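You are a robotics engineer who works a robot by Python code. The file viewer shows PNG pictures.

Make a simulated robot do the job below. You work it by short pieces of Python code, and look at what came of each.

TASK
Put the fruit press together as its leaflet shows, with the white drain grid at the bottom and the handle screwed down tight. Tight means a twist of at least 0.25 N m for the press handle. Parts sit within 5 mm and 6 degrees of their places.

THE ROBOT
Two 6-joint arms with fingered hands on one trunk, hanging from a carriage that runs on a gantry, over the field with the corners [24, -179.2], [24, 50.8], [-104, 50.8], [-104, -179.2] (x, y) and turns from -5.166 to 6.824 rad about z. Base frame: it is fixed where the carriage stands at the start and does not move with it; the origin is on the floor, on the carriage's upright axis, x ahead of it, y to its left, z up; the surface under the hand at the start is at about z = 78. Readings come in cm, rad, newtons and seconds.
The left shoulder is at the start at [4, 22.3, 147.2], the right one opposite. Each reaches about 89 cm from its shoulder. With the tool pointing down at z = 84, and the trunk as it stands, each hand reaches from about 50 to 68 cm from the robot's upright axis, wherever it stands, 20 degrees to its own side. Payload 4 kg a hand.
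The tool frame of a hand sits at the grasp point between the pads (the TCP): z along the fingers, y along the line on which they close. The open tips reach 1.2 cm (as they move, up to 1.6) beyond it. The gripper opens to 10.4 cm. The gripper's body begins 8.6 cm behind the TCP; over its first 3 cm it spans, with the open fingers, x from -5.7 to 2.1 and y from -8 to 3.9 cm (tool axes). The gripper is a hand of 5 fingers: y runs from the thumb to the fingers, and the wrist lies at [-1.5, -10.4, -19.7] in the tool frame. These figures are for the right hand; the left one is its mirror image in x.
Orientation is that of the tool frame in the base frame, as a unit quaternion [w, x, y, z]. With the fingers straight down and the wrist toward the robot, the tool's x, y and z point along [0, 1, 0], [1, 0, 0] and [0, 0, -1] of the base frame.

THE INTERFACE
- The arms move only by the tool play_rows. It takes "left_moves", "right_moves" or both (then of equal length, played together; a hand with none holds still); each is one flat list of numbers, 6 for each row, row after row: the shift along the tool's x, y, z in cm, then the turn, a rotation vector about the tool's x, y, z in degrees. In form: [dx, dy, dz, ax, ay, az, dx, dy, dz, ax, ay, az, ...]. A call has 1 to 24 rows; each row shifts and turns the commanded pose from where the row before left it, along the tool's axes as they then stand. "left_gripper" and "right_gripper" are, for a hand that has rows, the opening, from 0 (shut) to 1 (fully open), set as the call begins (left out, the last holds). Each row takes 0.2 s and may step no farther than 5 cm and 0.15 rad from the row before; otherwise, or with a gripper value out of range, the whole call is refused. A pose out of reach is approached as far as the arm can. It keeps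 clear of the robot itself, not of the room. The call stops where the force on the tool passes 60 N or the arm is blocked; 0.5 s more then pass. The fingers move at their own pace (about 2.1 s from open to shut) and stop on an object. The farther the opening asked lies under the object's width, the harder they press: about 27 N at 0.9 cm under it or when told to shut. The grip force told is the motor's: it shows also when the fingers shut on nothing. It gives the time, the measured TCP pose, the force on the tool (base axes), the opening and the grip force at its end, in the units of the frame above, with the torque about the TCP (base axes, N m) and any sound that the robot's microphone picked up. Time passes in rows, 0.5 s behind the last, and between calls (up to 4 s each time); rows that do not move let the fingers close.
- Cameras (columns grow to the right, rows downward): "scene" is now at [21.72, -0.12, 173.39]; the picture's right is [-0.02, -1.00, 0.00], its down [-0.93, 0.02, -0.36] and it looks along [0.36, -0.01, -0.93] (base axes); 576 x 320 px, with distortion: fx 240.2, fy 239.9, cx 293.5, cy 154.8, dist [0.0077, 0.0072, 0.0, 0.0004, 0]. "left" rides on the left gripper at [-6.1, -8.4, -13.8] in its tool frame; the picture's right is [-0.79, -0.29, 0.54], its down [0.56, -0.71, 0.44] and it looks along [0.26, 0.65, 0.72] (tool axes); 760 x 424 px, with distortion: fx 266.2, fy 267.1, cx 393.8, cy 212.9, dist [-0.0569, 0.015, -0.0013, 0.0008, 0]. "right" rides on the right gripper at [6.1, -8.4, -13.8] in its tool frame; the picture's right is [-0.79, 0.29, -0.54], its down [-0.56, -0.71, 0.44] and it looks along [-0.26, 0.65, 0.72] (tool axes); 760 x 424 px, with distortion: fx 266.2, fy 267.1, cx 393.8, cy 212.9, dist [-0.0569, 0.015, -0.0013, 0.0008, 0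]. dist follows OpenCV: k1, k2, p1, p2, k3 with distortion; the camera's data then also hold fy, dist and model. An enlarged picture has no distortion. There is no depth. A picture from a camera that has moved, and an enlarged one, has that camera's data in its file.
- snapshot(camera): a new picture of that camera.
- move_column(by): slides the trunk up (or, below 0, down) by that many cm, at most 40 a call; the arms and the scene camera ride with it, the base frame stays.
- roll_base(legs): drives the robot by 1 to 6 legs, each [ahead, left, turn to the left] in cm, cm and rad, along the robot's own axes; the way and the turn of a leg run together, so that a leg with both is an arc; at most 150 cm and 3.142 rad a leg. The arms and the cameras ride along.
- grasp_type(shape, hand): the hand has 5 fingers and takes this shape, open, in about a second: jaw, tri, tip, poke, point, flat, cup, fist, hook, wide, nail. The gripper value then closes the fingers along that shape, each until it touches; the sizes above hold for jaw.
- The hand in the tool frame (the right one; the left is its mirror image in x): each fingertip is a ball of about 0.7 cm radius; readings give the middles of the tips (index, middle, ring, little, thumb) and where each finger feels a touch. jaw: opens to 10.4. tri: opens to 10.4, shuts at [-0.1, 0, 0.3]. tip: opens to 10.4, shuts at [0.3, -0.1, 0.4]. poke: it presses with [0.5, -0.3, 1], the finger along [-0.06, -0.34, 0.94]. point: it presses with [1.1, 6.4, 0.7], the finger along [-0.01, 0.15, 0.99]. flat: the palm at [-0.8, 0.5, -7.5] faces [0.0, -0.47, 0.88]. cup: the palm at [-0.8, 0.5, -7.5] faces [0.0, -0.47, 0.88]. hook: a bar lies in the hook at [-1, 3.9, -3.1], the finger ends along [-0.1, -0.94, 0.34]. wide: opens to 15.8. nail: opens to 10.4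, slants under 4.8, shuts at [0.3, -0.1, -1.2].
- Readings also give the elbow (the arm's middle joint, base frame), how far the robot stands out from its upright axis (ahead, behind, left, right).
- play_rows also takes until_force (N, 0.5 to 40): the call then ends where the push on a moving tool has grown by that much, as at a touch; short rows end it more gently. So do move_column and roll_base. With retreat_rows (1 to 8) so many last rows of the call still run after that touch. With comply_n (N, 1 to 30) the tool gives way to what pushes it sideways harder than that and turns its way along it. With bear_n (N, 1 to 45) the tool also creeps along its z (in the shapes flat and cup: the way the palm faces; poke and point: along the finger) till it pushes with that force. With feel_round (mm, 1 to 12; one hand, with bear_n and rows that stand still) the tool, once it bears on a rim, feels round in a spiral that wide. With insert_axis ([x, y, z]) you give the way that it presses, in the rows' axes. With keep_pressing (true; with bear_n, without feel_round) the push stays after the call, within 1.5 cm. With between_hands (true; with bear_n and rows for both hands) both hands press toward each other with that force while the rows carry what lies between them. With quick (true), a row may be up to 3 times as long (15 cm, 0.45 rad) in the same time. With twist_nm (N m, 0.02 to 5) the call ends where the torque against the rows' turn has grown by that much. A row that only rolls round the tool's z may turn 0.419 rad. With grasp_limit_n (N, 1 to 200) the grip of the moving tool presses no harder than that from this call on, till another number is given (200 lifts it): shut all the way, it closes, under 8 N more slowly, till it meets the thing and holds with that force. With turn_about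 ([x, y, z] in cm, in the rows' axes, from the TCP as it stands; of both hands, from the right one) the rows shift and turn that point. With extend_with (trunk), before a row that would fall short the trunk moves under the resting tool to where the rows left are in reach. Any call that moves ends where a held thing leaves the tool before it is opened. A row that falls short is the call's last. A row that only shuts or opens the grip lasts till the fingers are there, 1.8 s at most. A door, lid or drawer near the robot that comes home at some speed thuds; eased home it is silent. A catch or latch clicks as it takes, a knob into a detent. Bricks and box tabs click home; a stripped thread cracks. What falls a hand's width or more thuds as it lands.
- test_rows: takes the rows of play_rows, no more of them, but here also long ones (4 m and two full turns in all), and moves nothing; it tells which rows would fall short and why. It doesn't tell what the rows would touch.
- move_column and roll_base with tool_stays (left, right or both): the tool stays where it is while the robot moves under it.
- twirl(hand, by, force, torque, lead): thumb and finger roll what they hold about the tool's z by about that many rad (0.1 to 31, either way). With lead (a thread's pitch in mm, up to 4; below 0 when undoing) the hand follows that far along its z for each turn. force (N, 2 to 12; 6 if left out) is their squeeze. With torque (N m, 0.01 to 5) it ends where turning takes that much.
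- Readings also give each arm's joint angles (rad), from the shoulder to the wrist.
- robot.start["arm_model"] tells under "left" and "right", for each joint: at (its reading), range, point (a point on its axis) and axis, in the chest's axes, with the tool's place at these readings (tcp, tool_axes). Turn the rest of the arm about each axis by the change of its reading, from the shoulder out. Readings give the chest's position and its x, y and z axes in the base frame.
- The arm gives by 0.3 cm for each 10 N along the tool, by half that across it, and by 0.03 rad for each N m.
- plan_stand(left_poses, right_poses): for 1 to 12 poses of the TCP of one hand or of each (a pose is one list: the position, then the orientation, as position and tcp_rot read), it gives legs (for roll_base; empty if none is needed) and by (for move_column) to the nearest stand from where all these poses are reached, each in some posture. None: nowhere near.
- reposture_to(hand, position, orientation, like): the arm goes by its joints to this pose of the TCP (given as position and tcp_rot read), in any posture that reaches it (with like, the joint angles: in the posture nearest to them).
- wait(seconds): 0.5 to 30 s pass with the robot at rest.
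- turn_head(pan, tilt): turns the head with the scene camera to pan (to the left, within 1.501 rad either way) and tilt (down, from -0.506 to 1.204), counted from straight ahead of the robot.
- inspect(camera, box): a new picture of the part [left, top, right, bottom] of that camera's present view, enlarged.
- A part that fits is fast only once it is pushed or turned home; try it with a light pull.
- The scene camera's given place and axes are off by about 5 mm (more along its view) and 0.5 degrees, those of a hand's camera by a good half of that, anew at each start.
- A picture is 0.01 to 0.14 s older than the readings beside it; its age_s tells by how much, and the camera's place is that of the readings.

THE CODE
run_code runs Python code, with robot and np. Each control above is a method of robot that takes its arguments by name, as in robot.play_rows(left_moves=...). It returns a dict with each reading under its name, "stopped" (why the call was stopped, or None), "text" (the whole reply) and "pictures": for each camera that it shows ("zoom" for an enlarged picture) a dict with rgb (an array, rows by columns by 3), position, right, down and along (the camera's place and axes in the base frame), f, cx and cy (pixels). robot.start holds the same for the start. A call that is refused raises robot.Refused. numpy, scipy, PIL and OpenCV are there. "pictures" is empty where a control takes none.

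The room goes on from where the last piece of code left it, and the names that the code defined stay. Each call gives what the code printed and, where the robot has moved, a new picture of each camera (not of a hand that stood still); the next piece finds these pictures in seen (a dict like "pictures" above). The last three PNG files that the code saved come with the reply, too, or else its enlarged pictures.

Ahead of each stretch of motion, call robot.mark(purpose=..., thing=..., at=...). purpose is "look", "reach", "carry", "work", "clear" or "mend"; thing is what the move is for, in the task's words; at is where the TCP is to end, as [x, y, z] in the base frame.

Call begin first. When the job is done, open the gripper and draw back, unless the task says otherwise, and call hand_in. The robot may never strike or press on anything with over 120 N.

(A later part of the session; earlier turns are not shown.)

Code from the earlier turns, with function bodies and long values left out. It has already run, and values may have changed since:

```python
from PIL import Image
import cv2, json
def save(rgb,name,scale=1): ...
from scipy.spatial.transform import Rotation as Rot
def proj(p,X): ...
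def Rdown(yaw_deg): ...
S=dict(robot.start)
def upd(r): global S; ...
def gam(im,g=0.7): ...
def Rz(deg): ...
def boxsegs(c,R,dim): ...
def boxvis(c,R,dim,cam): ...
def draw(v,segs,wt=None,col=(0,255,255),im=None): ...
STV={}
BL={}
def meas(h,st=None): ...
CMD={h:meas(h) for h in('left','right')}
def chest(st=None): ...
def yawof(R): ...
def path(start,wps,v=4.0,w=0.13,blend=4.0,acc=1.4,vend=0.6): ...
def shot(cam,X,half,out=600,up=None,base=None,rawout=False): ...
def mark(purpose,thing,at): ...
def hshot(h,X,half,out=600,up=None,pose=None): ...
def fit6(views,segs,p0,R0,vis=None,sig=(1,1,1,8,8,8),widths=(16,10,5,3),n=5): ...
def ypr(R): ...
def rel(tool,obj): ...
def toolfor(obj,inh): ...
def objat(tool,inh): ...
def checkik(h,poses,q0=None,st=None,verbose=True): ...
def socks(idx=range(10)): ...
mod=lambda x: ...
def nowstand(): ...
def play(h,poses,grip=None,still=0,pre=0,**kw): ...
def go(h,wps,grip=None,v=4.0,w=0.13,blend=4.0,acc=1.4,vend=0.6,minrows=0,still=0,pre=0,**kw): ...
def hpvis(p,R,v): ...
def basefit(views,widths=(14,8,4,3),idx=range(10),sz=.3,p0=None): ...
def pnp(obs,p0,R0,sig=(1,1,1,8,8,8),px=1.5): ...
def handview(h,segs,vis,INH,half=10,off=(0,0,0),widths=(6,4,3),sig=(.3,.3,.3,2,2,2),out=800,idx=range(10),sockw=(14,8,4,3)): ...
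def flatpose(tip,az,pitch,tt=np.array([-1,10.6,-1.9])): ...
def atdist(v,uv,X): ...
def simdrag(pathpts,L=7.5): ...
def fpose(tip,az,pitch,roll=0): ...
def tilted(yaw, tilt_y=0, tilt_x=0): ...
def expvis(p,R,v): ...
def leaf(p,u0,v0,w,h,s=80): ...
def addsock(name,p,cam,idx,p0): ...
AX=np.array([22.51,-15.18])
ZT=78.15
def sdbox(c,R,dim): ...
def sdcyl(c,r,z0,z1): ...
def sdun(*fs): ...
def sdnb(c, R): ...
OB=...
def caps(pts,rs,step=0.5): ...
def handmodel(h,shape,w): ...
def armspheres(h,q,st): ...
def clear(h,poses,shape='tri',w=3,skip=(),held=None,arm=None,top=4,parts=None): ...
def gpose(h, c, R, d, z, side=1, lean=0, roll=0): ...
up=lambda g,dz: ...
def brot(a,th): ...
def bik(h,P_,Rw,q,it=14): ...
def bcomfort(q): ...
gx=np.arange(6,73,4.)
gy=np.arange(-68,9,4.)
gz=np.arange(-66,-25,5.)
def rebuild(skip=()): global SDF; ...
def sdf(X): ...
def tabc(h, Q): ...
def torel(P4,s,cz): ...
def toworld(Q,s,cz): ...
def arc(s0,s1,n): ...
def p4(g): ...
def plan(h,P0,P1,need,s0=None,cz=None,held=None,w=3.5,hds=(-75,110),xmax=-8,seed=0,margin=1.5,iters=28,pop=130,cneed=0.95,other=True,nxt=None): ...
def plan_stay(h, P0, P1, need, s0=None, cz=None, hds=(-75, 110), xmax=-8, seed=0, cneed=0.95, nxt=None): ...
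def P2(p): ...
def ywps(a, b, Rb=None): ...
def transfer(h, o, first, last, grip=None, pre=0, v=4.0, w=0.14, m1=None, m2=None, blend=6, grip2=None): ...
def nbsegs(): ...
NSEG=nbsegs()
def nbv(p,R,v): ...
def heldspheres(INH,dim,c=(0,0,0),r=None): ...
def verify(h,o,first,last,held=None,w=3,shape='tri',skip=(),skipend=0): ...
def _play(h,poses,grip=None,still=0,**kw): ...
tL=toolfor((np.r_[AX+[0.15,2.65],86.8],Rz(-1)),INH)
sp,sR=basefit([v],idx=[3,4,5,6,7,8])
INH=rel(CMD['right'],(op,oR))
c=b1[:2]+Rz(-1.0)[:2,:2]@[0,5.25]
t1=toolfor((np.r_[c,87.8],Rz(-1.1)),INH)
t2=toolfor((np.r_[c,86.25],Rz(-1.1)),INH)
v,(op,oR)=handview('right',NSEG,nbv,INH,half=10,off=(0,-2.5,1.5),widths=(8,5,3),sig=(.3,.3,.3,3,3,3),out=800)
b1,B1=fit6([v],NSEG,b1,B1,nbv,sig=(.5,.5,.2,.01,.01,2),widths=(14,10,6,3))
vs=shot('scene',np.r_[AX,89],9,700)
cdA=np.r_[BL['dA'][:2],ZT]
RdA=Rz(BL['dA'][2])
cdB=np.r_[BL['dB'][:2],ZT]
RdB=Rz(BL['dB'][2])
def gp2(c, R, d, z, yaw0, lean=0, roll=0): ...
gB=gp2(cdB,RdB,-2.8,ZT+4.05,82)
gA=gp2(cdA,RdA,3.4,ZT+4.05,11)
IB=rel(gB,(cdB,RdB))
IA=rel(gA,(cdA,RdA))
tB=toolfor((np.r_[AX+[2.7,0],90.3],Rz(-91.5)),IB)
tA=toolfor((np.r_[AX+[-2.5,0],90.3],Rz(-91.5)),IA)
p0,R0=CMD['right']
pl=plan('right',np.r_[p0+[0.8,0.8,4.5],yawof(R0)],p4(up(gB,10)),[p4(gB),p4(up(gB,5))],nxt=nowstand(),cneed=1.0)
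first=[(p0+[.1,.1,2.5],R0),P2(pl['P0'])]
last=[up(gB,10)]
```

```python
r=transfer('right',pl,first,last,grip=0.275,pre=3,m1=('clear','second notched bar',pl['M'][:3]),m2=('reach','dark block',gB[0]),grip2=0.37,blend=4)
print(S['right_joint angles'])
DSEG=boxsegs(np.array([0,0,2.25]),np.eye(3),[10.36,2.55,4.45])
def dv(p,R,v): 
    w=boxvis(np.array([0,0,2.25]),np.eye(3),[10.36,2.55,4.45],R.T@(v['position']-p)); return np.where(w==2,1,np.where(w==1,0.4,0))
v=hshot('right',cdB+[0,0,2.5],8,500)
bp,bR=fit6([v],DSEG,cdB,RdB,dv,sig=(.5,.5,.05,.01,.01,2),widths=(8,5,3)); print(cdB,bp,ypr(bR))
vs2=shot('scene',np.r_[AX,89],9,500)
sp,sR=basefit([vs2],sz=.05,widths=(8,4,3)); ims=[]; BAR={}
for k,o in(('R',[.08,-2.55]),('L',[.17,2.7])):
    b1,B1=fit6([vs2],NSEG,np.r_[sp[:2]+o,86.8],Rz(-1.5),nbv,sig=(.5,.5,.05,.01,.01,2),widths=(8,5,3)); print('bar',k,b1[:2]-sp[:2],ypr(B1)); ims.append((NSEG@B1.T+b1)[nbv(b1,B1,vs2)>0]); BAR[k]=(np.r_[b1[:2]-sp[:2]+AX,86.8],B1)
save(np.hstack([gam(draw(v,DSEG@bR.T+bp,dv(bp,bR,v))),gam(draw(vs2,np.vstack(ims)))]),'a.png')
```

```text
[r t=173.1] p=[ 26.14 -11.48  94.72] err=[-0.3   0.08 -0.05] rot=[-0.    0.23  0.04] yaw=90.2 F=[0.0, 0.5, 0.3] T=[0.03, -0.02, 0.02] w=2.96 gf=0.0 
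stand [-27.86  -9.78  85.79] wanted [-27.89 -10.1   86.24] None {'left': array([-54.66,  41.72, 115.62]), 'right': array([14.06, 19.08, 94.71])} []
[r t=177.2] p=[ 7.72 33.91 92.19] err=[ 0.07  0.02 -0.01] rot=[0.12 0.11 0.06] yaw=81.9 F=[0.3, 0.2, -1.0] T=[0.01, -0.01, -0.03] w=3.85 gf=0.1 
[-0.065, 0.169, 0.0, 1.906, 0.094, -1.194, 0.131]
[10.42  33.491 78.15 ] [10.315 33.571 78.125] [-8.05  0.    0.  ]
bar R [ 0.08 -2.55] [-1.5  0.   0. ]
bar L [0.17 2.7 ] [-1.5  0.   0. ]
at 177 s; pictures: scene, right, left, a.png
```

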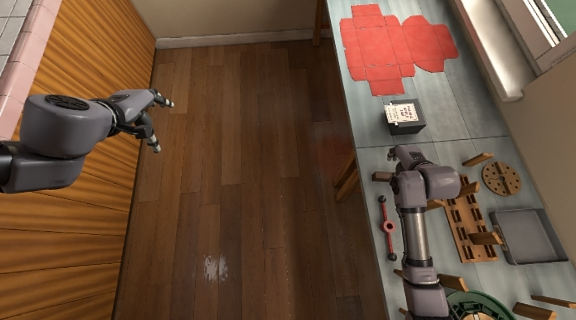

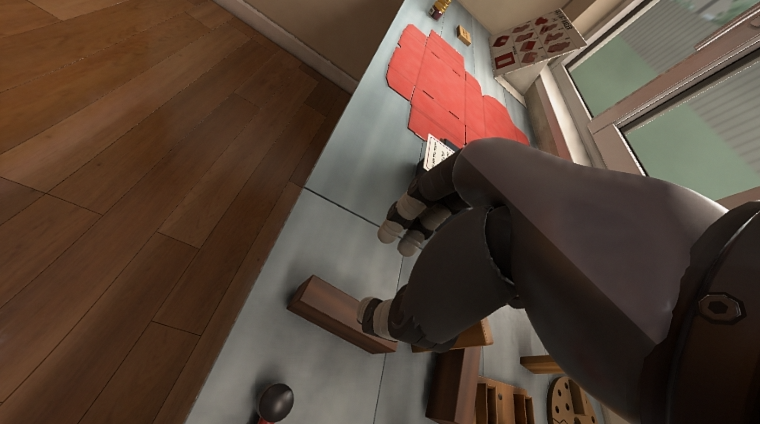

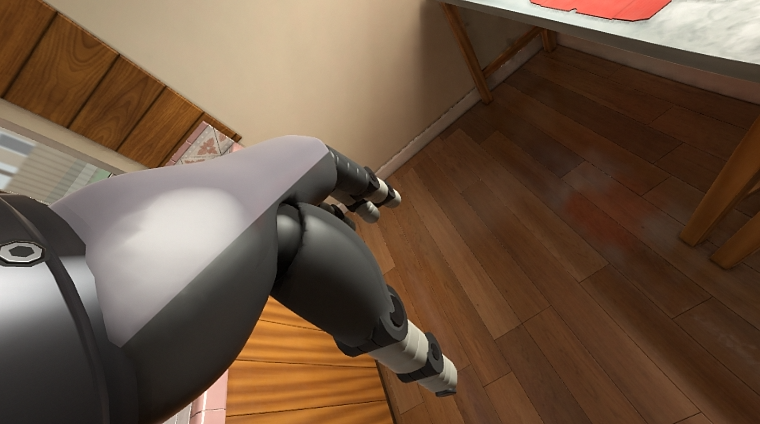

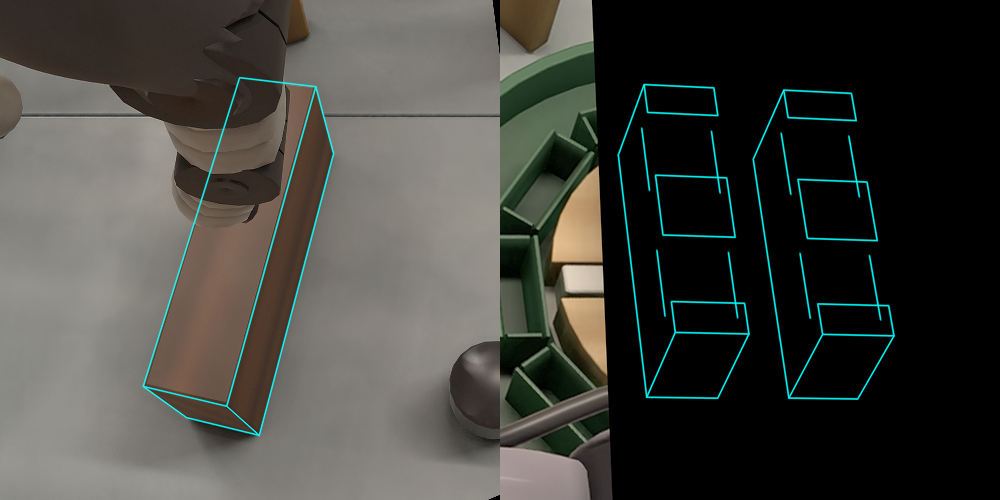

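```python
gB=gp2(bp,bR,-2.8,ZT+4.05,82)
r=go('right',[gB],v=2.2)
r=play('right',[],grip=0.0,still=1)
INH=rel(CMD['right'],(np.r_[bp[:2],ZT],bR)); p0,R0=CMD['right']; del OB['dB']; rebuild()
HELD=heldspheres(INH,[10.4,2.6,4.5],(0,0,2.25))
tB=toolfor((np.r_[AX+[2.72,0],90.3],Rz(-91.5)),INH); print(tB[0],yawof(tB[1]))
pl=plan('right',np.r_[p0[:2],93,yawof(R0)],np.r_[tB[0]+[2.5,2,3.2],yawof(tB[1])],[p4(tB)],held=HELD,cneed=1.0)
first=[(p0+[0,0,5],R0),P2(pl['P0'])]; last=[(pl['P1'][:3],tB[1]),(tB[0]+[0.3,0,2.0],tB[1])]
verify('right',pl,first,last,HELD,w=2.2,skip=['table'])
```

```text
[r t=178.9] p=[ 7.7  33.86 82.21] err=[ 0.16 -0.1   0.01] rot=[0.12 0.11 0.03] yaw=82.0 F=[-1.0, -0.1, -0.4] T=[0.02, 0.0, 0.0] w=3.85 gf=0.1 
[r t=180.6] p=[ 7.69 33.84 82.21] err=[ 0.07 -0.07  0.  ] rot=[ 0.06  0.05 -0.22] yaw=81.7 F=[0.1, -0.4, 0.5] T=[-0.02, 0.01, -0.02] w=1.86 gf=27.0 touch [[0.63, 1.2, 0.4], [-1.06, 1.21, 0.4], None, None, [-0.07, -1.41, 0.17]]
[ 25.229 -12.503  94.357] -1.597730850199808
last stand [-24.  -13.4  61.3] M [18.1 14.2 97.6 22.9] -> [ 27.7 -10.5  97.6  -1.6] {'cost': 9.29, 'pen': 0.0, 'L': 49.45, 'd': 1.94, 'cn': 1.01, 'cf': 1.01} [('free', 10.1), ('first', 14.0), ('stay', 201.8)]
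A ik: margin 0.20 err 0.00 maxstep 0.10 [-0.59  0.55  0.    2.31 -0.19 -1.56  1.44]
   [('stG', (1.98, 'HELD', 11)), ('handle', (4.05, 'thumb', 0)), ('stF', (4.09, 'HELD', 0))]
ride ('barL', (1.94, 'HELD', 0))
B ik: margin 0.19 err 0.00 maxstep 0.04 [-0.69  0.5   0.    2.33 -0.26 -1.49  1.46]
   [('rod', (0.46, 'HELD', 2)), ('barR', (0.96, 'HELD', 2)), ('barL', (0.96, 'HELD', 2))]
at 181 s; pictures: scene, right
```

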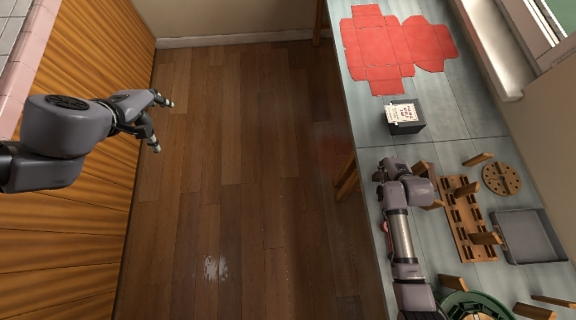

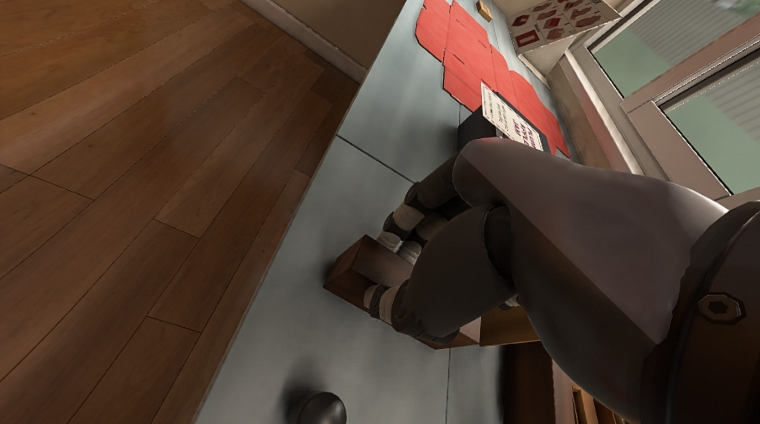

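```python
last=[(pl['P1'][:3],tB[1]),(tB[0]+[0.5,0,2.1],tB[1])]
r=transfer('right',pl,first,last,v=3.5,m1=('carry','dark block',tB[0]),blend=4)
o=objat(CMD['right'],INH)
v=hshot('right',np.r_[AX+[1.5,0],92],8,800); vs=shot('scene',np.r_[AX+[1.5,0],92],8,800)
def ov(x,items): return gam(draw(x,np.vstack([(s@R.T+p)[f(p,R,x)>0] for s,f,(p,R) in items])),.6)
save(np.hstack([ov(x,[(DSEG,dv,o),(NSEG,nbv,BAR['L']),(NSEG,nbv,BAR['R'])]) for x in(v,vs)]),'a.png')
```

```text
[r t=183.5] p=[18.14 14.29 97.41] err=[ 0.04  0.05 -0.15] rot=[-0.35 -0.32 -0.03] yaw=22.8 F=[0.0, 1.0, -1.2] T=[0.05, 0.07, 0.03] w=1.82 gf=26.7 touch [[0.72, 1.21, 0.45], [-0.98, 1.22, 0.44], None, None, [-0.12, -1.36, 0.21]]
stand [-24.2  -13.37  60.7 ] wanted [-23.99 -13.39  61.35] None {'left': array([-26.67,  44.68, 115.63]), 'right': array([ 27.59, -11.06,  97.43])} ['right_touch: [[0.75, 1.18, 0.37], [-1.0, 1.2, 0.51], -, -, [-0.13, -1.35, 0.21]]']
[r t=186.7] p=[ 25.77 -12.31  96.51] err=[0.04 0.19 0.05] rot=[-0.33  0.   -0.02] yaw=-1.6 F=[-0.3, -0.5, -0.4] T=[0.04, 0.0, 0.0] w=1.82 gf=27.2 touch [[0.71, 1.2, 0.44], [-0.97, 1.19, 0.39], None, None, [-0.14, -1.43, 0.17]]
at 187 s; pictures: scene, right, left, a.png
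```

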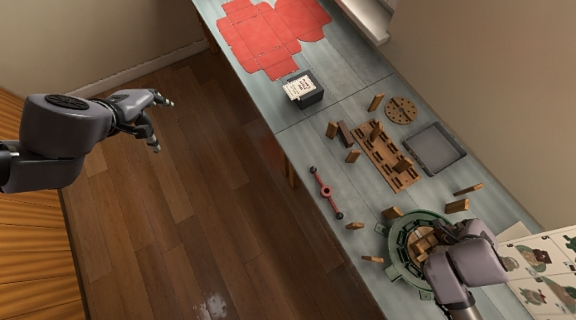

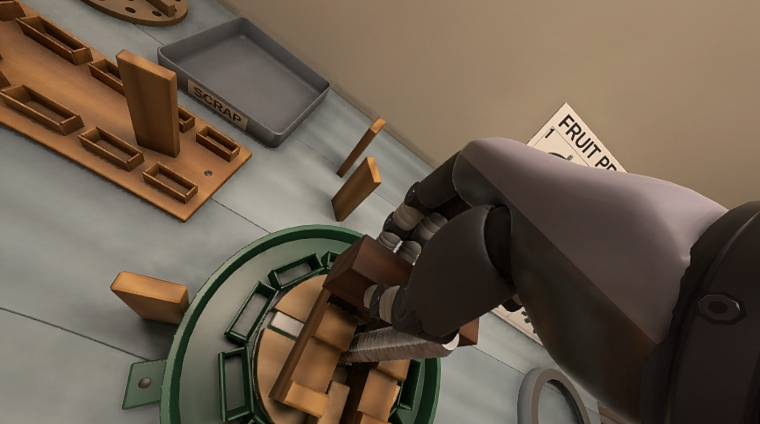

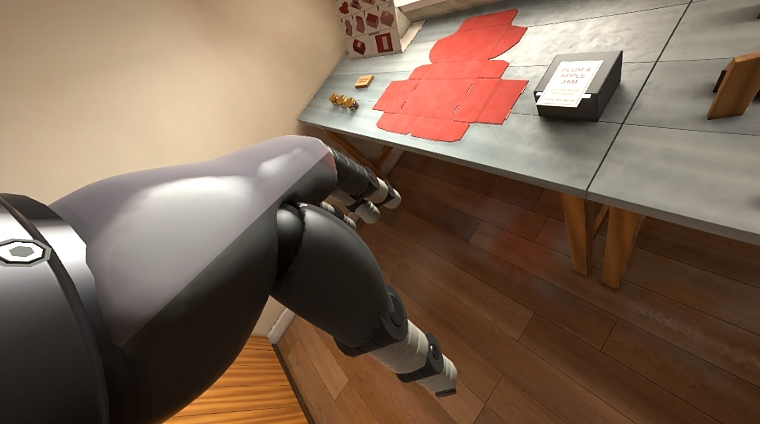

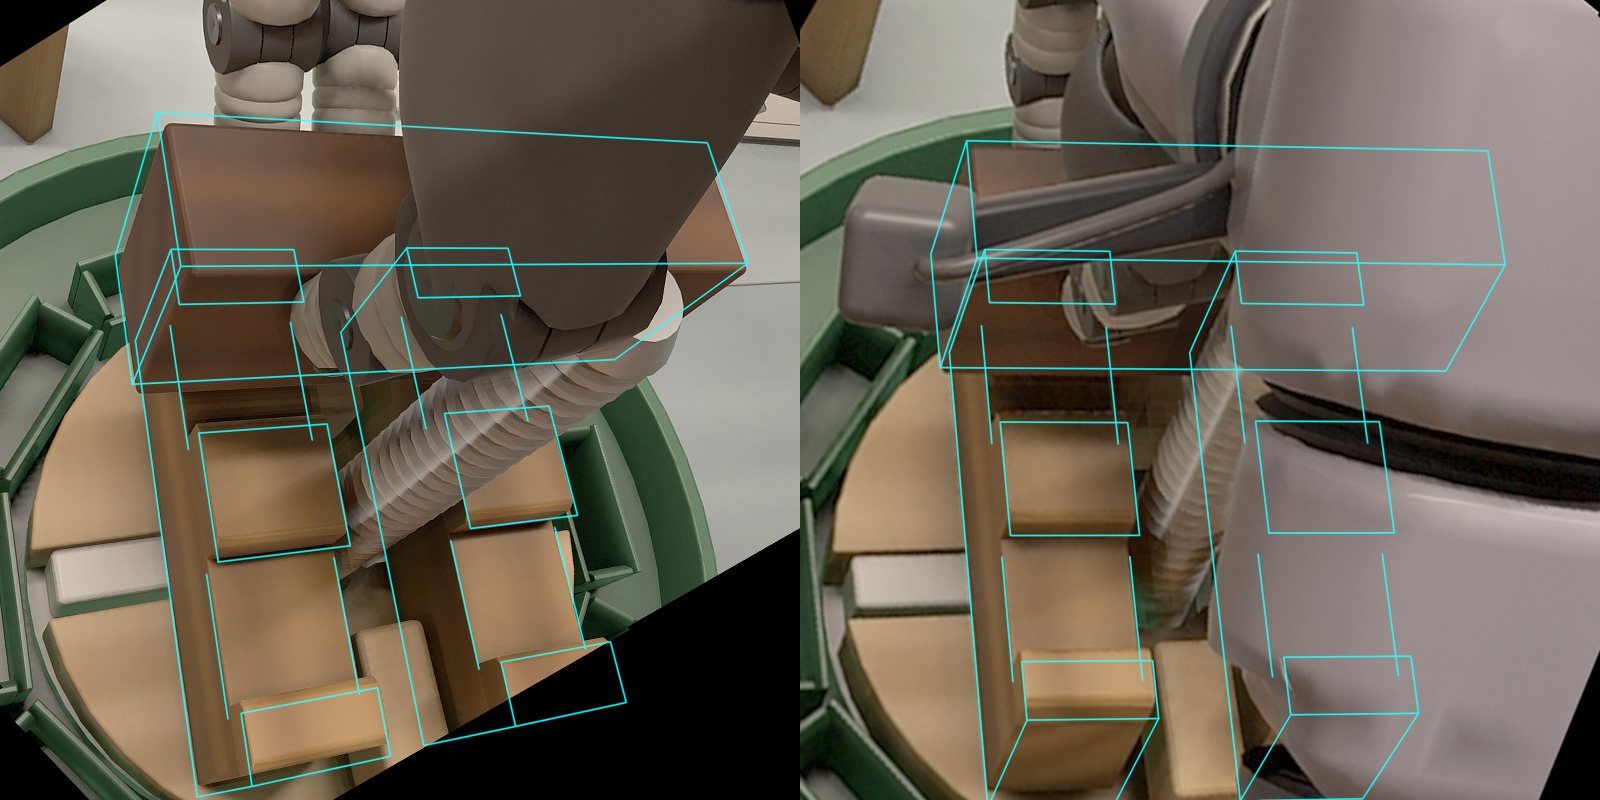

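```python
def handmask(v,h,grow=0.25):
    A,_=handmodel(h,S[h+'_shape'] if S[h+'_shape'] in('tri','tip') else 'tri',S[h+'_width']); p,R=v.get('pose',CMD[h]); X=A[:,:3]@R.T+p; m=np.ones(v['rgb'].shape[:2],np.uint8)
    for x,r in zip(X,A[:,3]):
        z=(x-v['position'])@v['along']
        if z<4.5: continue
        u=proj(v,x)
        if np.abs(u).max()<4000: cv2.circle(m,tuple(u.astype(int)),int((r+grow)*v['f']/z),0,-1)
    return m>0
op,oR=pnp([(v,[(-5.15,1.27,4.47),(-5.15,-1.27,4.47),(-5.15,-1.27,0.03),(5.15,-1.27,4.47)],[(166,124),(190,273),(140,391),(746,270)])],o[0],o[1],sig=(.3,.3,.3,3,3,3))
vm=dict(v,mask=v['mask']&handmask(v,'right',0.1))
op,oR=fit6([vm],DSEG,op,oR,dv,widths=(4,3,3),sig=(.1,.1,.1,1,1,1),n=14); print('block',op,ypr(oR),o[0])
def nearhalf(p,R,v): return nbv(p,R,v)*(NSEG.mean(1)[:,0]<1.5)
BH={}
for k in 'LR':
    BH[k]=fit6([vm],NSEG,BAR[k][0]+[.15,0,0],BAR[k][1],nearhalf,sig=(.5,.5,.15,.01,.01,1),widths=(8,5,3)); print(k,BH[k][0],ypr(BH[k][1]))
save(ov(v,[(DSEG,dv,(op,oR)),(NSEG,nearhalf,BH['L']),(NSEG,nearhalf,BH['R'])]),'a.png')
```

```text
pnp res [ 0.2 -0.7 -0.2  0.5  0.1  0.2 -0.1 -0. ]
block [ 25.599 -15.157  92.199] [-91.76   1.1   -0.9 ] [ 25.75  -15.095  92.434]
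L [ 22.892 -12.526  86.77 ] [-1.14 -0.   -0.  ]
R [ 22.706 -17.723  86.753] [-1.02  0.   -0.  ]
at 187 s; pictures: a.png
```

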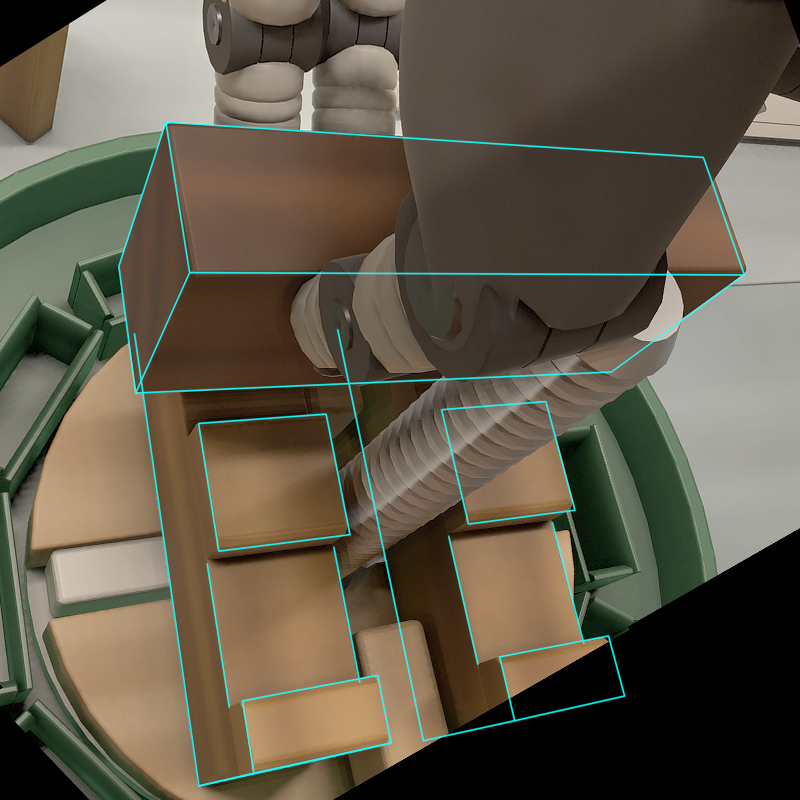

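```python
INH=rel(CMD['right'],(op,oR)); c=np.array([25.40,-15.2])
t1=toolfor((np.r_[c,91.8],Rz(-91.7)),INH); t2=toolfor((np.r_[c,89.7],Rz(-91.7)),INH)
r=go('right',[t1,t2],v=0.4,blend=0.2,vend=0.25,until_force=3)
o=objat(meas('right'),INH); print(o[0],ypr(o[1]))
v=hshot('right',np.r_[AX+[1.5,0],91],8,700)
save(ov(v,[(DSEG,dv,o),(NSEG,nearhalf,BH['L']),(NSEG,nearhalf,BH['R'])]),'a.png')
```

```text
[r t=188.7] p=[ 25.53 -12.24  94.52] err=[0.06 0.14 0.58] rot=[ 0.23  0.13 -0.06] yaw=-1.6 F=[1.0, 0.1, 0.8] T=[0.01, -0.01, -0.01] w=1.84 gf=27.2 STOP: STOP  7 (right hand): the force on the tool changed by as much as was asked touch [[0.64, 1.2, 0.4], [-1.01, 1.15, 0.36], None, None, [0.09, -1.41, 0.15]]
[ 25.451 -15.04   90.266] [-91.76   0.13  -0.23]
at 189 s; pictures: scene, right, a.png
```

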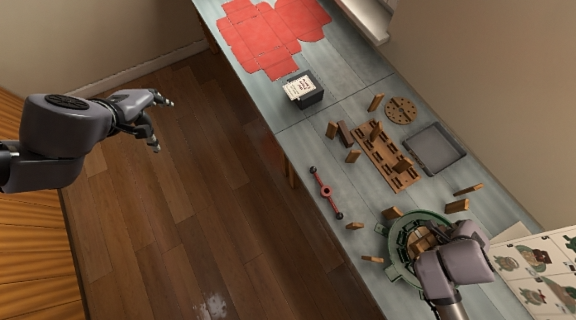

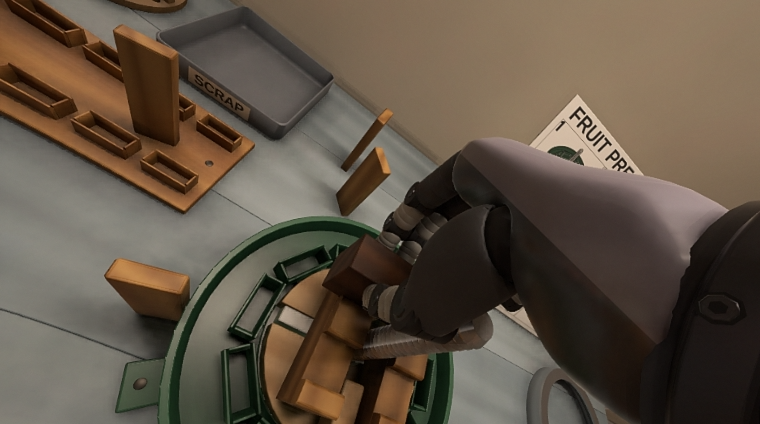

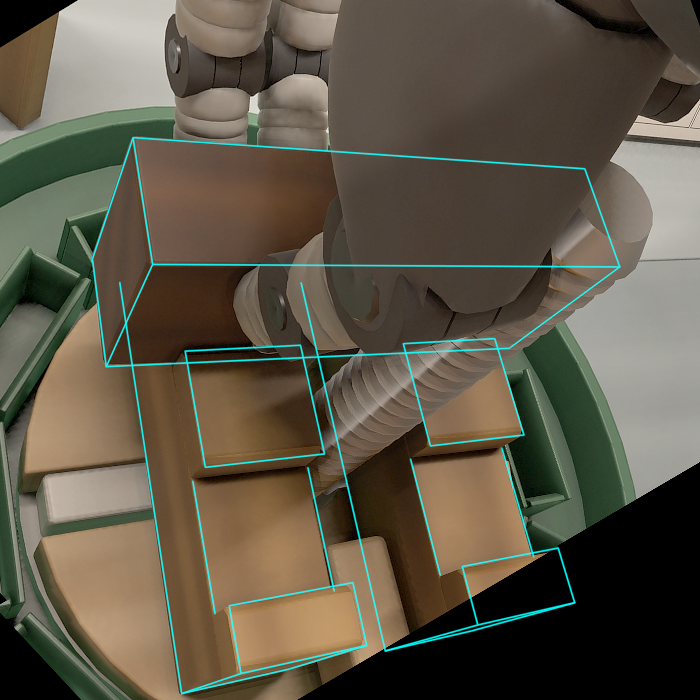

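```python
import inspect as _ins
OB['blkF']=sdbox([25.35,-15.1,92.52],Rz(-91.7),[10.4,2.6,4.5]); rebuild()
print(CMD['right'][0],yawof(CMD['right'][1]),cdA,ypr(RdA))
gA=gp2(cdA,RdA,3.4,ZT+4.05,11); print(gA[0],yawof(gA[1]))
print(clear('right',[gA],'tri',4.2,skip=('dA',)))
c0=CMD['right']
first=[(c0[0]+[0.05,0.1,3],c0[1]),(c0[0]+[0.6,1.2,8.5],c0[1])]
print(clear('right',path(c0,first,v=1),'tri',2.95,skip=('blkF',)))
last=[up(gA,12),up(gA,9)]
pl=plan('right',p4(first[-1]),p4(last[0]),[p4(gA)],cneed=1.0,nxt=nowstand(),w=4)
verify('right',pl,first,last,w=4,skip=('blkF',))
```

```text
[ 25.53 -12.24  94.52] -1.6140754437578615 [25.34  31.929 78.15 ] [-78.62   0.     0.  ]
[26.011 28.596 82.2  ] 11.379999999999995
[('rack', (0.57, 'middle', 0)), ('stB', (2.28, 'palm', 0)), ('table', (2.97, 'index', 0)), ('stG', (3.45, 'thumb', 0))]
[('rod', (0.82, 'folded', 0)), ('barL', (3.03, 'thumb', 0)), ('barR', (4.3, 'middle', 0)), ('plates', (5.63, 'middle', 0))]
first stand [-23.2  -5.7  72.5] M [ 26.1 -11.  103.   -1.6] -> [ 25.5   6.9 103.   10.2] {'cost': 7.64, 'pen': 0.0, 'L': 41.41, 'd': 4.11, 'cn': 1.66, 'cf': -0.37} [('free', 7.6), ('last', 7.7), ('stay', 25.7)]
A ik: margin 0.03 err 0.00 maxstep 0.06 [-0.58  0.6   0.    2.48 -0.17 -1.74  1.42]
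   [('rod', (0.85, 'folded', 0)), ('barL', (3.13, 'thumb', 0)), ('barR', (4.42, 'middle', 0))]
ride ('rod', (3.64, 'thumb', 0))
B ik: margin 0.07 err 0.01 maxstep 0.11 [ 0.11  0.02  0.    1.61 -0.55 -1.39  1.08]
   [('stB', (4.26, 'middle', 13)), ('stF', (4.96, 'thumb', 13)), ('stG', (5.12, 'thumb', 13))]
at 189 s; pictures: none, as the robot has not moved
```

```python
print(gz,gx[[0,-1]],gy[[0,-1]])
cz=147.2
Pup=p4((c0[0]+[0.3,0.8,9.5],c0[1]))
pl2=plan('right',Pup,p4(last[0]),[p4(gA)],cneed=1.0,nxt=nowstand(),w=4,cz=cz)
tA=toolfor((np.array([20.15,-15.2,90.27]),Rz(-91.7)),rel(gA,(cdA,RdA))); print(tA[0],yawof(tA[1]))
pl3=plan('right',p4(up(gA,13)),p4(up(tA,11)),[p4(tA)],s0=pl2['s'],cneed=1.0,w=2,cz=cz)
pl4=plan('right',p4(up(gA,13)),p4(up(tA,11)),[p4(tA)],s0=pl['s'],cneed=1.0,w=2)
```

```text
[-66. -61. -56. -51. -46. -41. -36. -31. -26.] [ 6. 70.] [-68.   8.]
first stand [-23.4  -6.5  71.4] M [ 25.8 -11.4 104.   -1.6] -> [ 25.4   4.7 104.    9.1] {'cost': 7.74, 'pen': 0.0, 'L': 42.01, 'd': 4.72, 'cn': 1.4, 'cf': 0.95} [('free', 7.7), ('last', 7.8), ('stay', 89.9)]
[ 20.049 -18.599  94.32 ] -1.6990443387989858
last stand [-29.2 -23.2  58.3] M [ 23.5   9.2 105.3  11.4] -> [ 20.  -18.6 105.3  -1.7] {'cost': 8.38, 'pen': 0.0, 'L': 50.09, 'd': 4.49, 'cn': 1.06, 'cf': 1.06} [('free', 8.4), ('first', 8.4), ('stay', 200.1)]
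last stand [-34.7 -24.9  49.7] M [ 24.8  21.4 105.3  21.1] -> [ 20.  -18.6 105.3  -1.7] {'cost': 8.63, 'pen': 0.0, 'L': 53.01, 'd': 4.49, 'cn': 1.0, 'cf': 1.0} [('first', 8.7), ('free', 8.7), ('stay', 200.8)]
at 189 s; pictures: none, as the robot has not moved
```

```python
def column(by,**kw):
    z0=chest()[0][2]; r=upd(robot.move_column(by=by,**kw)); dz=chest()[0][2]-z0
    for h in CMD:
        p,R=meas(h)
        if kw.get('tool_stays') in (h,'both'): CMD[h]=(p,R); continue
        CMD[h]=((CMD[h][0]+[0,0,dz]+p)/2,Rot.from_matrix(np.array([CMD[h][1],R])).mean().as_matrix())
    print('column',round(dz,2),r['stopped'],{h:CMD[h][0].round(2) for h in CMD}); return r
mark('clear','first dark block',c0[0]+[0.1,0.3,9.5])
r=go('right',[(c0[0]+[0.05,0.1,1.2],c0[1]),(c0[0]+[0.15,0.4,2.6],c0[1])],grip=0.285,pre=3,v=1.5)
r=column(7.0)
first=[]
pl=plan('right',p4(CMD['right']),p4(last[0]),[p4(gA)],cneed=1.0,nxt=np.array([-29,-23,58.]),w=4)
print(verify('right',pl,first,last,w=4))
v=shot('scene',[22.5,-15.2,92],11,700); save(gam(v['rgb'],.6),'a.png') if False else Image.fromarray(gam(v['rgb'],.6)).save('a.png')
```

```text
[r t=190.9] p=[ 25.58 -11.58  97.09] err=[-0.1   0.26 -0.03] rot=[0. 0. 0.] yaw=-1.6 F=[-0.1, 0.9, -0.5] T=[0.02, -0.01, -0.01] w=2.92 gf=0.1 
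column 7.05 None {'left': array([-26.69,  44.6 , 122.65]), 'right': array([ 25.64, -11.73, 104.1 ])}
first stand [-23.3  -7.1  72.5] M [ 25.6 -11.7 104.1  -1.6] -> [ 24.9   4.8 104.1  10.2] {'cost': 8.0, 'pen': 0.0, 'L': 42.37, 'd': 4.65, 'cn': 1.4, 'cf': 0.9} [('free', 8.0), ('last', 8.1), ('stay', 90.0)]
A ik: margin 0.19 err 0.00 maxstep 0.01 [-0.61  0.42  0.    2.32 -0.31 -1.54  1.35]
   [('rod', (3.97, 'thumb', 0)), ('blkF', (8.29, 'thumb', 0)), ('barL', (11.68, 'thumb', 0))]
ride ('rod', (3.97, 'thumb', 0))
B ik: margin 0.22 err 0.00 maxstep 0.09 [ 0.14  0.01  0.    1.33 -0.59 -1.19  1.21]
   [('stB', (4.26, 'middle', 14)), ('stF', (4.96, 'thumb', 14)), ('stG', (5.12, 'thumb', 14))]
True
at 192 s; pictures: scene, right, left, a.png
```

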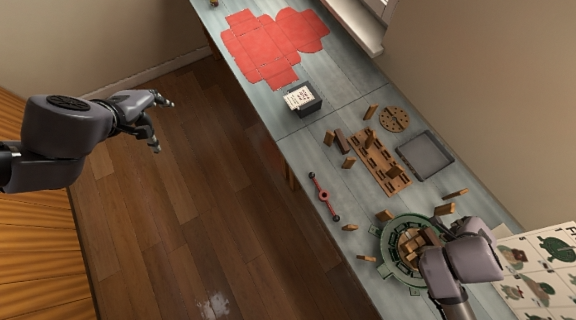

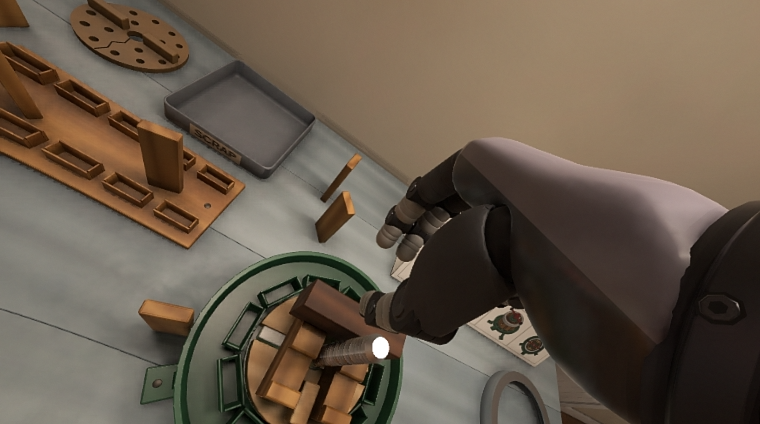

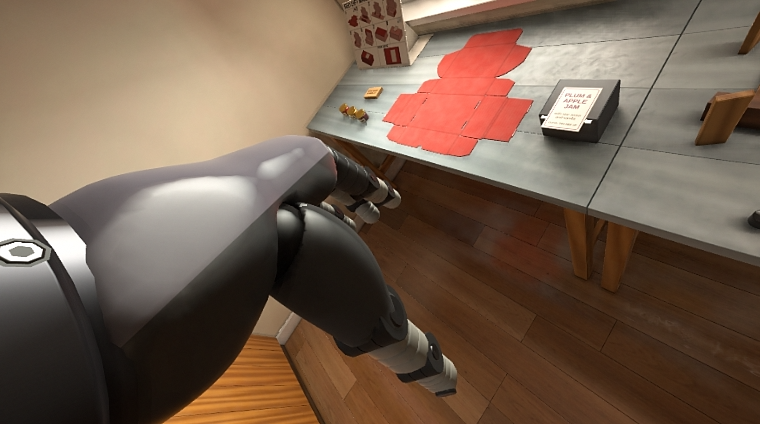

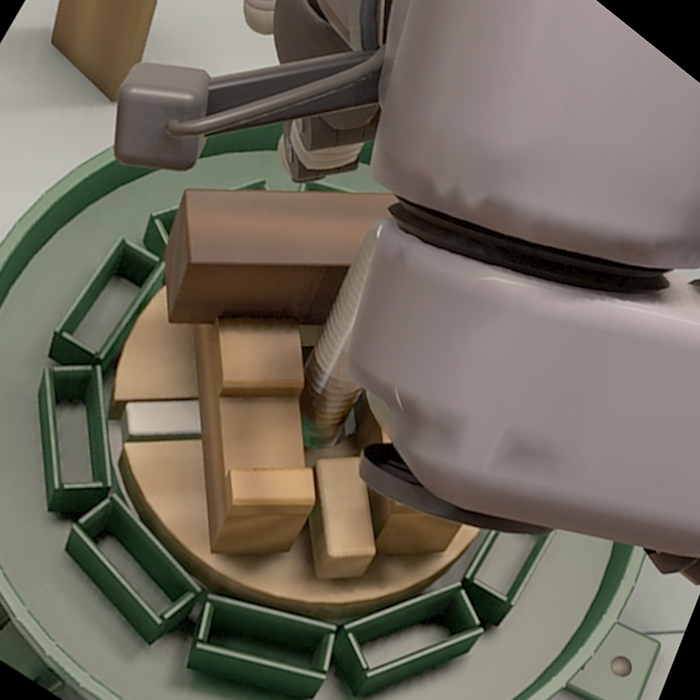

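```python
m=('reach','second dark block',gA[0])
r=transfer('right',pl,[],last,m1=m,grip2=0.40)
v=hshot('right',cdA+[0,0,2.5],8,700)
p_,R_=fit6([v],DSEG,cdA,RdA,dv,sig=(.6,.6,.05,.05,.05,4))
print(p_,ypr(R_))
Image.fromarray(ov(v,[(DSEG,dv,(p_,R_))])).save('a.png')
```

```text
stand [-23.31  -7.03  72.37] wanted [-23.34  -7.07  72.5 ] None {'left': array([-37.61,  49.32, 122.68]), 'right': array([ 25.02,   4.7 , 104.09])} []
[r t=195.9] p=[26.12 28.53 91.46] err=[ 0.11 -0.07  0.26] rot=[-0.23 -0.1   0.07] yaw=11.4 F=[0.8, 0.4, -0.4] T=[-0.02, 0.01, -0.01] w=4.0 gf=0.0 
[25.407 31.956 78.153] [-83.55  -0.     0.  ]
at 196 s; pictures: scene, right, left, a.png
```

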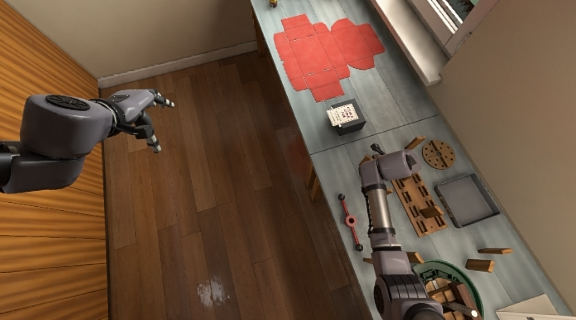

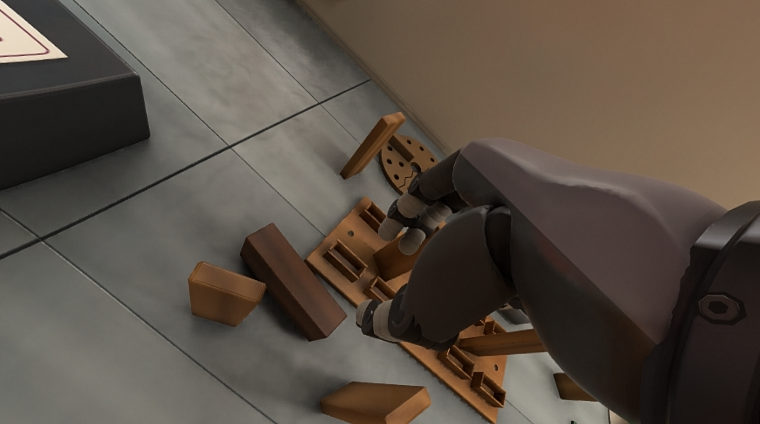

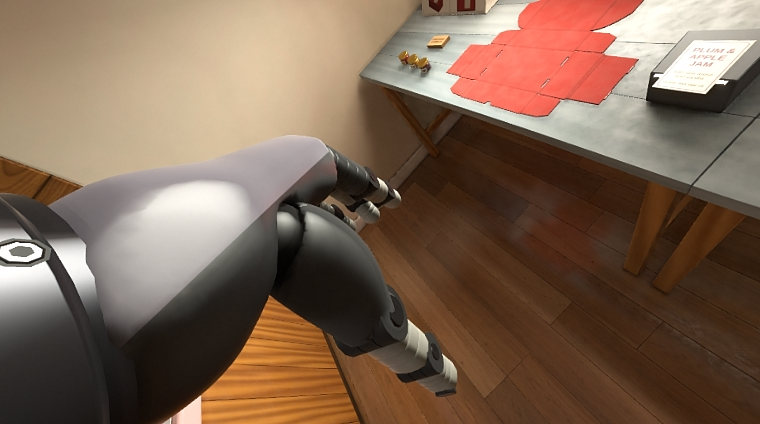

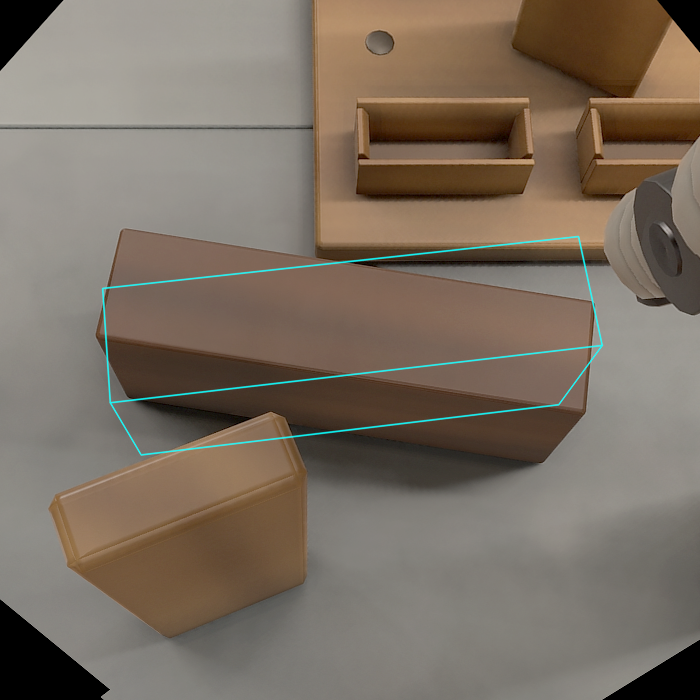

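```python
M_=[[-5.18,1.275,4.45],[5.18,1.275,4.45],[5.18,-1.275,4.45],[-5.18,-1.275,4.45],[-5.18,-1.275,0],[5.18,-1.275,0]]
p_,R_=pnp([(v,M_,[(123,229),(594,300),(585,412),(96,336),(130,398),(541,463)])],cdA,Rz(-99),sig=(1,1,.3,.1,.1,10))
p_,R_=fit6([v],DSEG,p_,R_,dv,sig=(.3,.3,.2,.05,.05,2),widths=(5,3))
print(p_,ypr(R_)); cdA,RdA=np.r_[p_[:2],ZT],Rz(ypr(R_)[0])
OB['dA']=sdbox(cdA+[0,0,2.25],RdA,[10.4,2.6,4.5]); rebuild()
print(STV)
for d in (3.0,3.4):
  for w_ in (4.0,3.6):
    gA=gp2(cdA,RdA,d,ZT+4.05,-9); print(gA[0],yawof(gA[1]),clear('right',[gA,up(gA,3),up(gA,6)],'tri',w_,skip=('dA',)))
Image.fromarray(ov(v,[(DSEG,dv,(p_,R_))])).save('a.png')
# stave model
SSEG=boxsegs(np.array([0,0,5.5]),np.eye(3),[3.6,1.2,11])
def sv(p,R,v):
    w=boxvis(np.array([0,0,5.5]),np.eye(3),[3.6,1.2,11],R.T@(v['position']-p)); return np.where(w==2,1,np.where(w==1,0.3,0))
def stpose(k):
    s=STV[k]; return np.array([s[0],s[1],s[3]-11]),Rz(s[2])
v2=hshot('right',[24,27,84],16,900)
Image.fromarray(ov(v2,[(SSEG,sv,stpose(k)) for k in 'ABFG'])).save('b.png')
```

```text
pnp res [-0.1 -0.7 -0.1  0.4 -0.7  0.3  0.7  0.8 -1.2 -0.3  1.9 -0.8]
[25.389 32.034 78.104] [-99.92   0.01  -0.  ]
{'A': array([ 42.27 ,  36.171, 169.116,  89.15 ,   3.512,   1.077,  10.912]), 'B': array([  33.873,   25.508, -119.139,   90.2  ,    3.478,    1.106,   10.988]), 'C': array([ 33.906,  10.036, -73.706,  90.2  ,   3.481,   1.097,  10.996]), 'D': array([ 48.039,  -8.061, 173.425,  89.15 ,   3.509,   1.108,  10.84 ]), 'E': array([  40.59 ,  -10.272, -140.7  ,   89.15 ,    3.502,    1.114,   10.823]), 'F': array([ 20.237,  34.666, -69.735,  89.15 ,   3.497,   1.148,  10.879]), 'G': array([ 21.098,  21.887, 147.383,  89.15 ,   3.468,   1.088,  11.124]), 'H': array([ 20.497,  -1.235, -77.895,  89.15 ,   3.488,   1.103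,  11.032]), 'I': array([  7.348,   1.633, 144.817,  89.15 ,   3.502,   1.126,  11.004]), 'J': array([  6.342,  -9.163, 139.326,  89.15 ,   3.502,   1.121,  11.01 ])}
[24.872 29.078 82.2  ] -9.920000000000002 [('stF', (1.22, 'thumb', 0)), ('rack', (1.71, 'index', 0)), ('stG', (2.22, 'folded', 0)), ('table', (2.97, 'index', 0))]
[24.872 29.078 82.2  ] -9.920000000000002 [('stF', (1.23, 'thumb', 0)), ('rack', (1.86, 'index', 0)), ('stG', (2.22, 'folded', 0)), ('table', (2.97, 'index', 0))]
[24.803 28.684 82.2  ] -9.920000000000002 [('stF', (1.6, 'thumb', 0)), ('rack', (1.77, 'index', 0)), ('stG', (1.85, 'folded', 0)), ('table', (2.97, 'index', 0))]
[24.803 28.684 82.2  ] -9.920000000000002 [('stF', (1.61, 'thumb', 0)), ('stG', (1.85, 'folded', 0)), ('rack', (1.92, 'index', 0)), ('table', (2.97, 'index', 0))]
at 196 s; pictures: a.png, b.png
```

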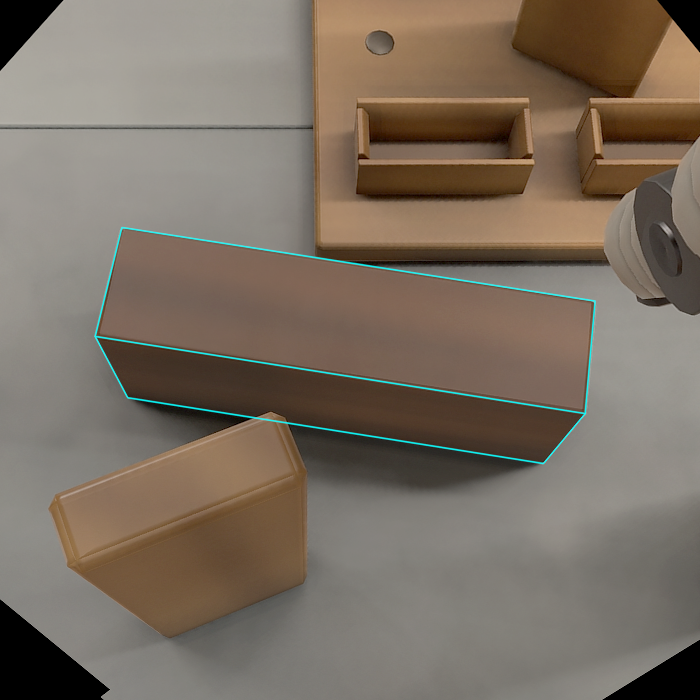

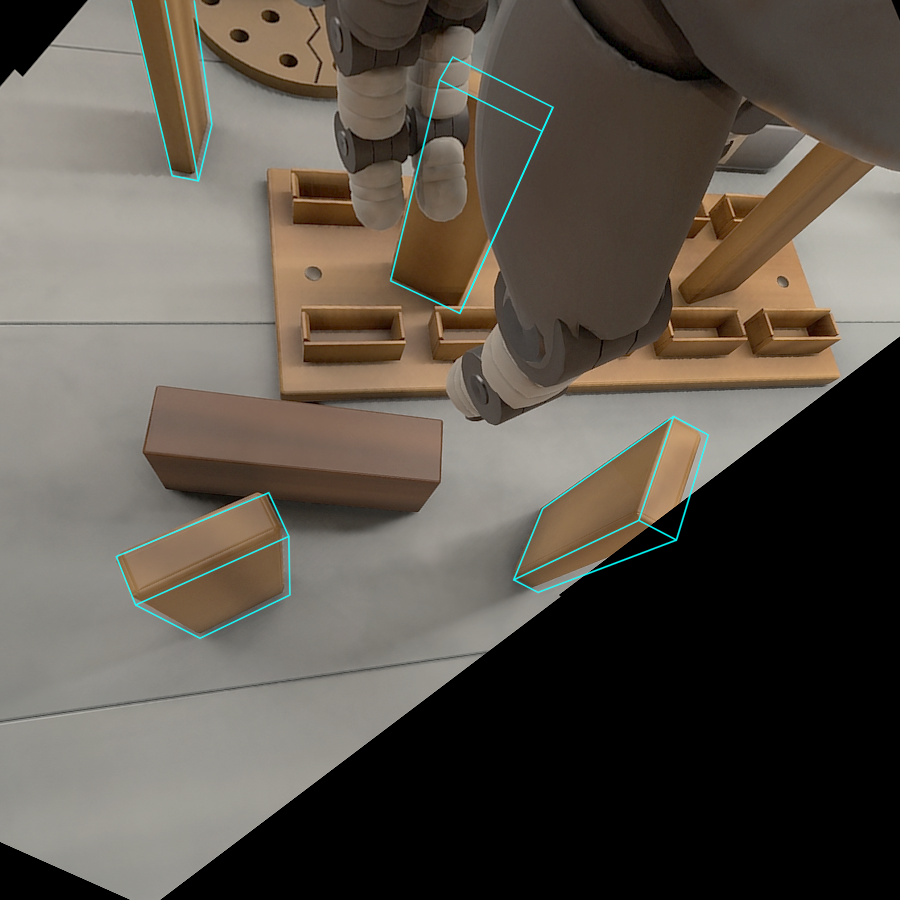

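```python
gA=gp2(cdA,RdA,3.3,ZT+4.05,-9)
wps=[(gA[0]+[0.25,0,6.5],Rdown(-6)),up(gA,3),gA]
ps=path(CMD['right'],wps,v=1,w=.05,blend=2)
cl=clear('right',ps,'tri',4.0,skip=('dA',),arm=(chest(),np.array(S['right_joint angles']))); print(cl); checkik('right',ps)
if cl[0][1][0]>1.0:
    mark('reach','second dark block',gA[0])
    r=go('right',wps,v=2.5,blend=2)
    r=play('right',[],grip=0.0,still=1)
    print(S['right_touch'])
    v=hshot('right',cdA+[0,0,2.5],8,700)
    p_,R_=fit6([v],DSEG,cdA,RdA,dv,sig=(.3,.3,.2,1,1,3),widths=(8,5,3)); print(p_,ypr(R_))
    Image.fromarray(ov(v,[(DSEG,dv,(p_,R_))])).save('a.png')
```

```text
[('stF', (1.51, 'thumb', 12)), ('rack', (1.75, 'index', 12)), ('stG', (1.95, 'folded', 12)), ('table', (2.97, 'index', 12))]
ik: margin 0.36 err 0.00 maxstep 0.06 [ 0.33 -0.03  0.    0.73 -0.77 -1.11  1.81]
[r t=197.8] p=[24.61 28.92 81.92] err=[-0.21  0.14 -0.28] rot=[-0.16  0.01  0.1 ] yaw=-9.8 F=[-0.6, -0.3, -0.2] T=[-0.04, 0.01, 0.04] w=4.0 gf=0.1 
[r t=199.1] p=[24.62 28.84 81.88] err=[-0.1  -0.01 -0.18] rot=[-0.08  0.01  0.05] yaw=-9.8 F=[-0.1, -0.7, 0.4] T=[0.0, -0.03, -0.04] w=2.09 gf=27.1 touch [[0.69, 1.42, 0.39], [-1.0, 1.44, 0.29], None, None, [-0.05, -1.17, 0.25]]
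[[0.69, 1.42, 0.39], [-1.0, 1.44, 0.29], None, None, [-0.05, -1.17, 0.25]]
[25.471 31.99  78.014] [-100.58   -0.56    0.16]
at 199 s; pictures: scene, right, a.png
```

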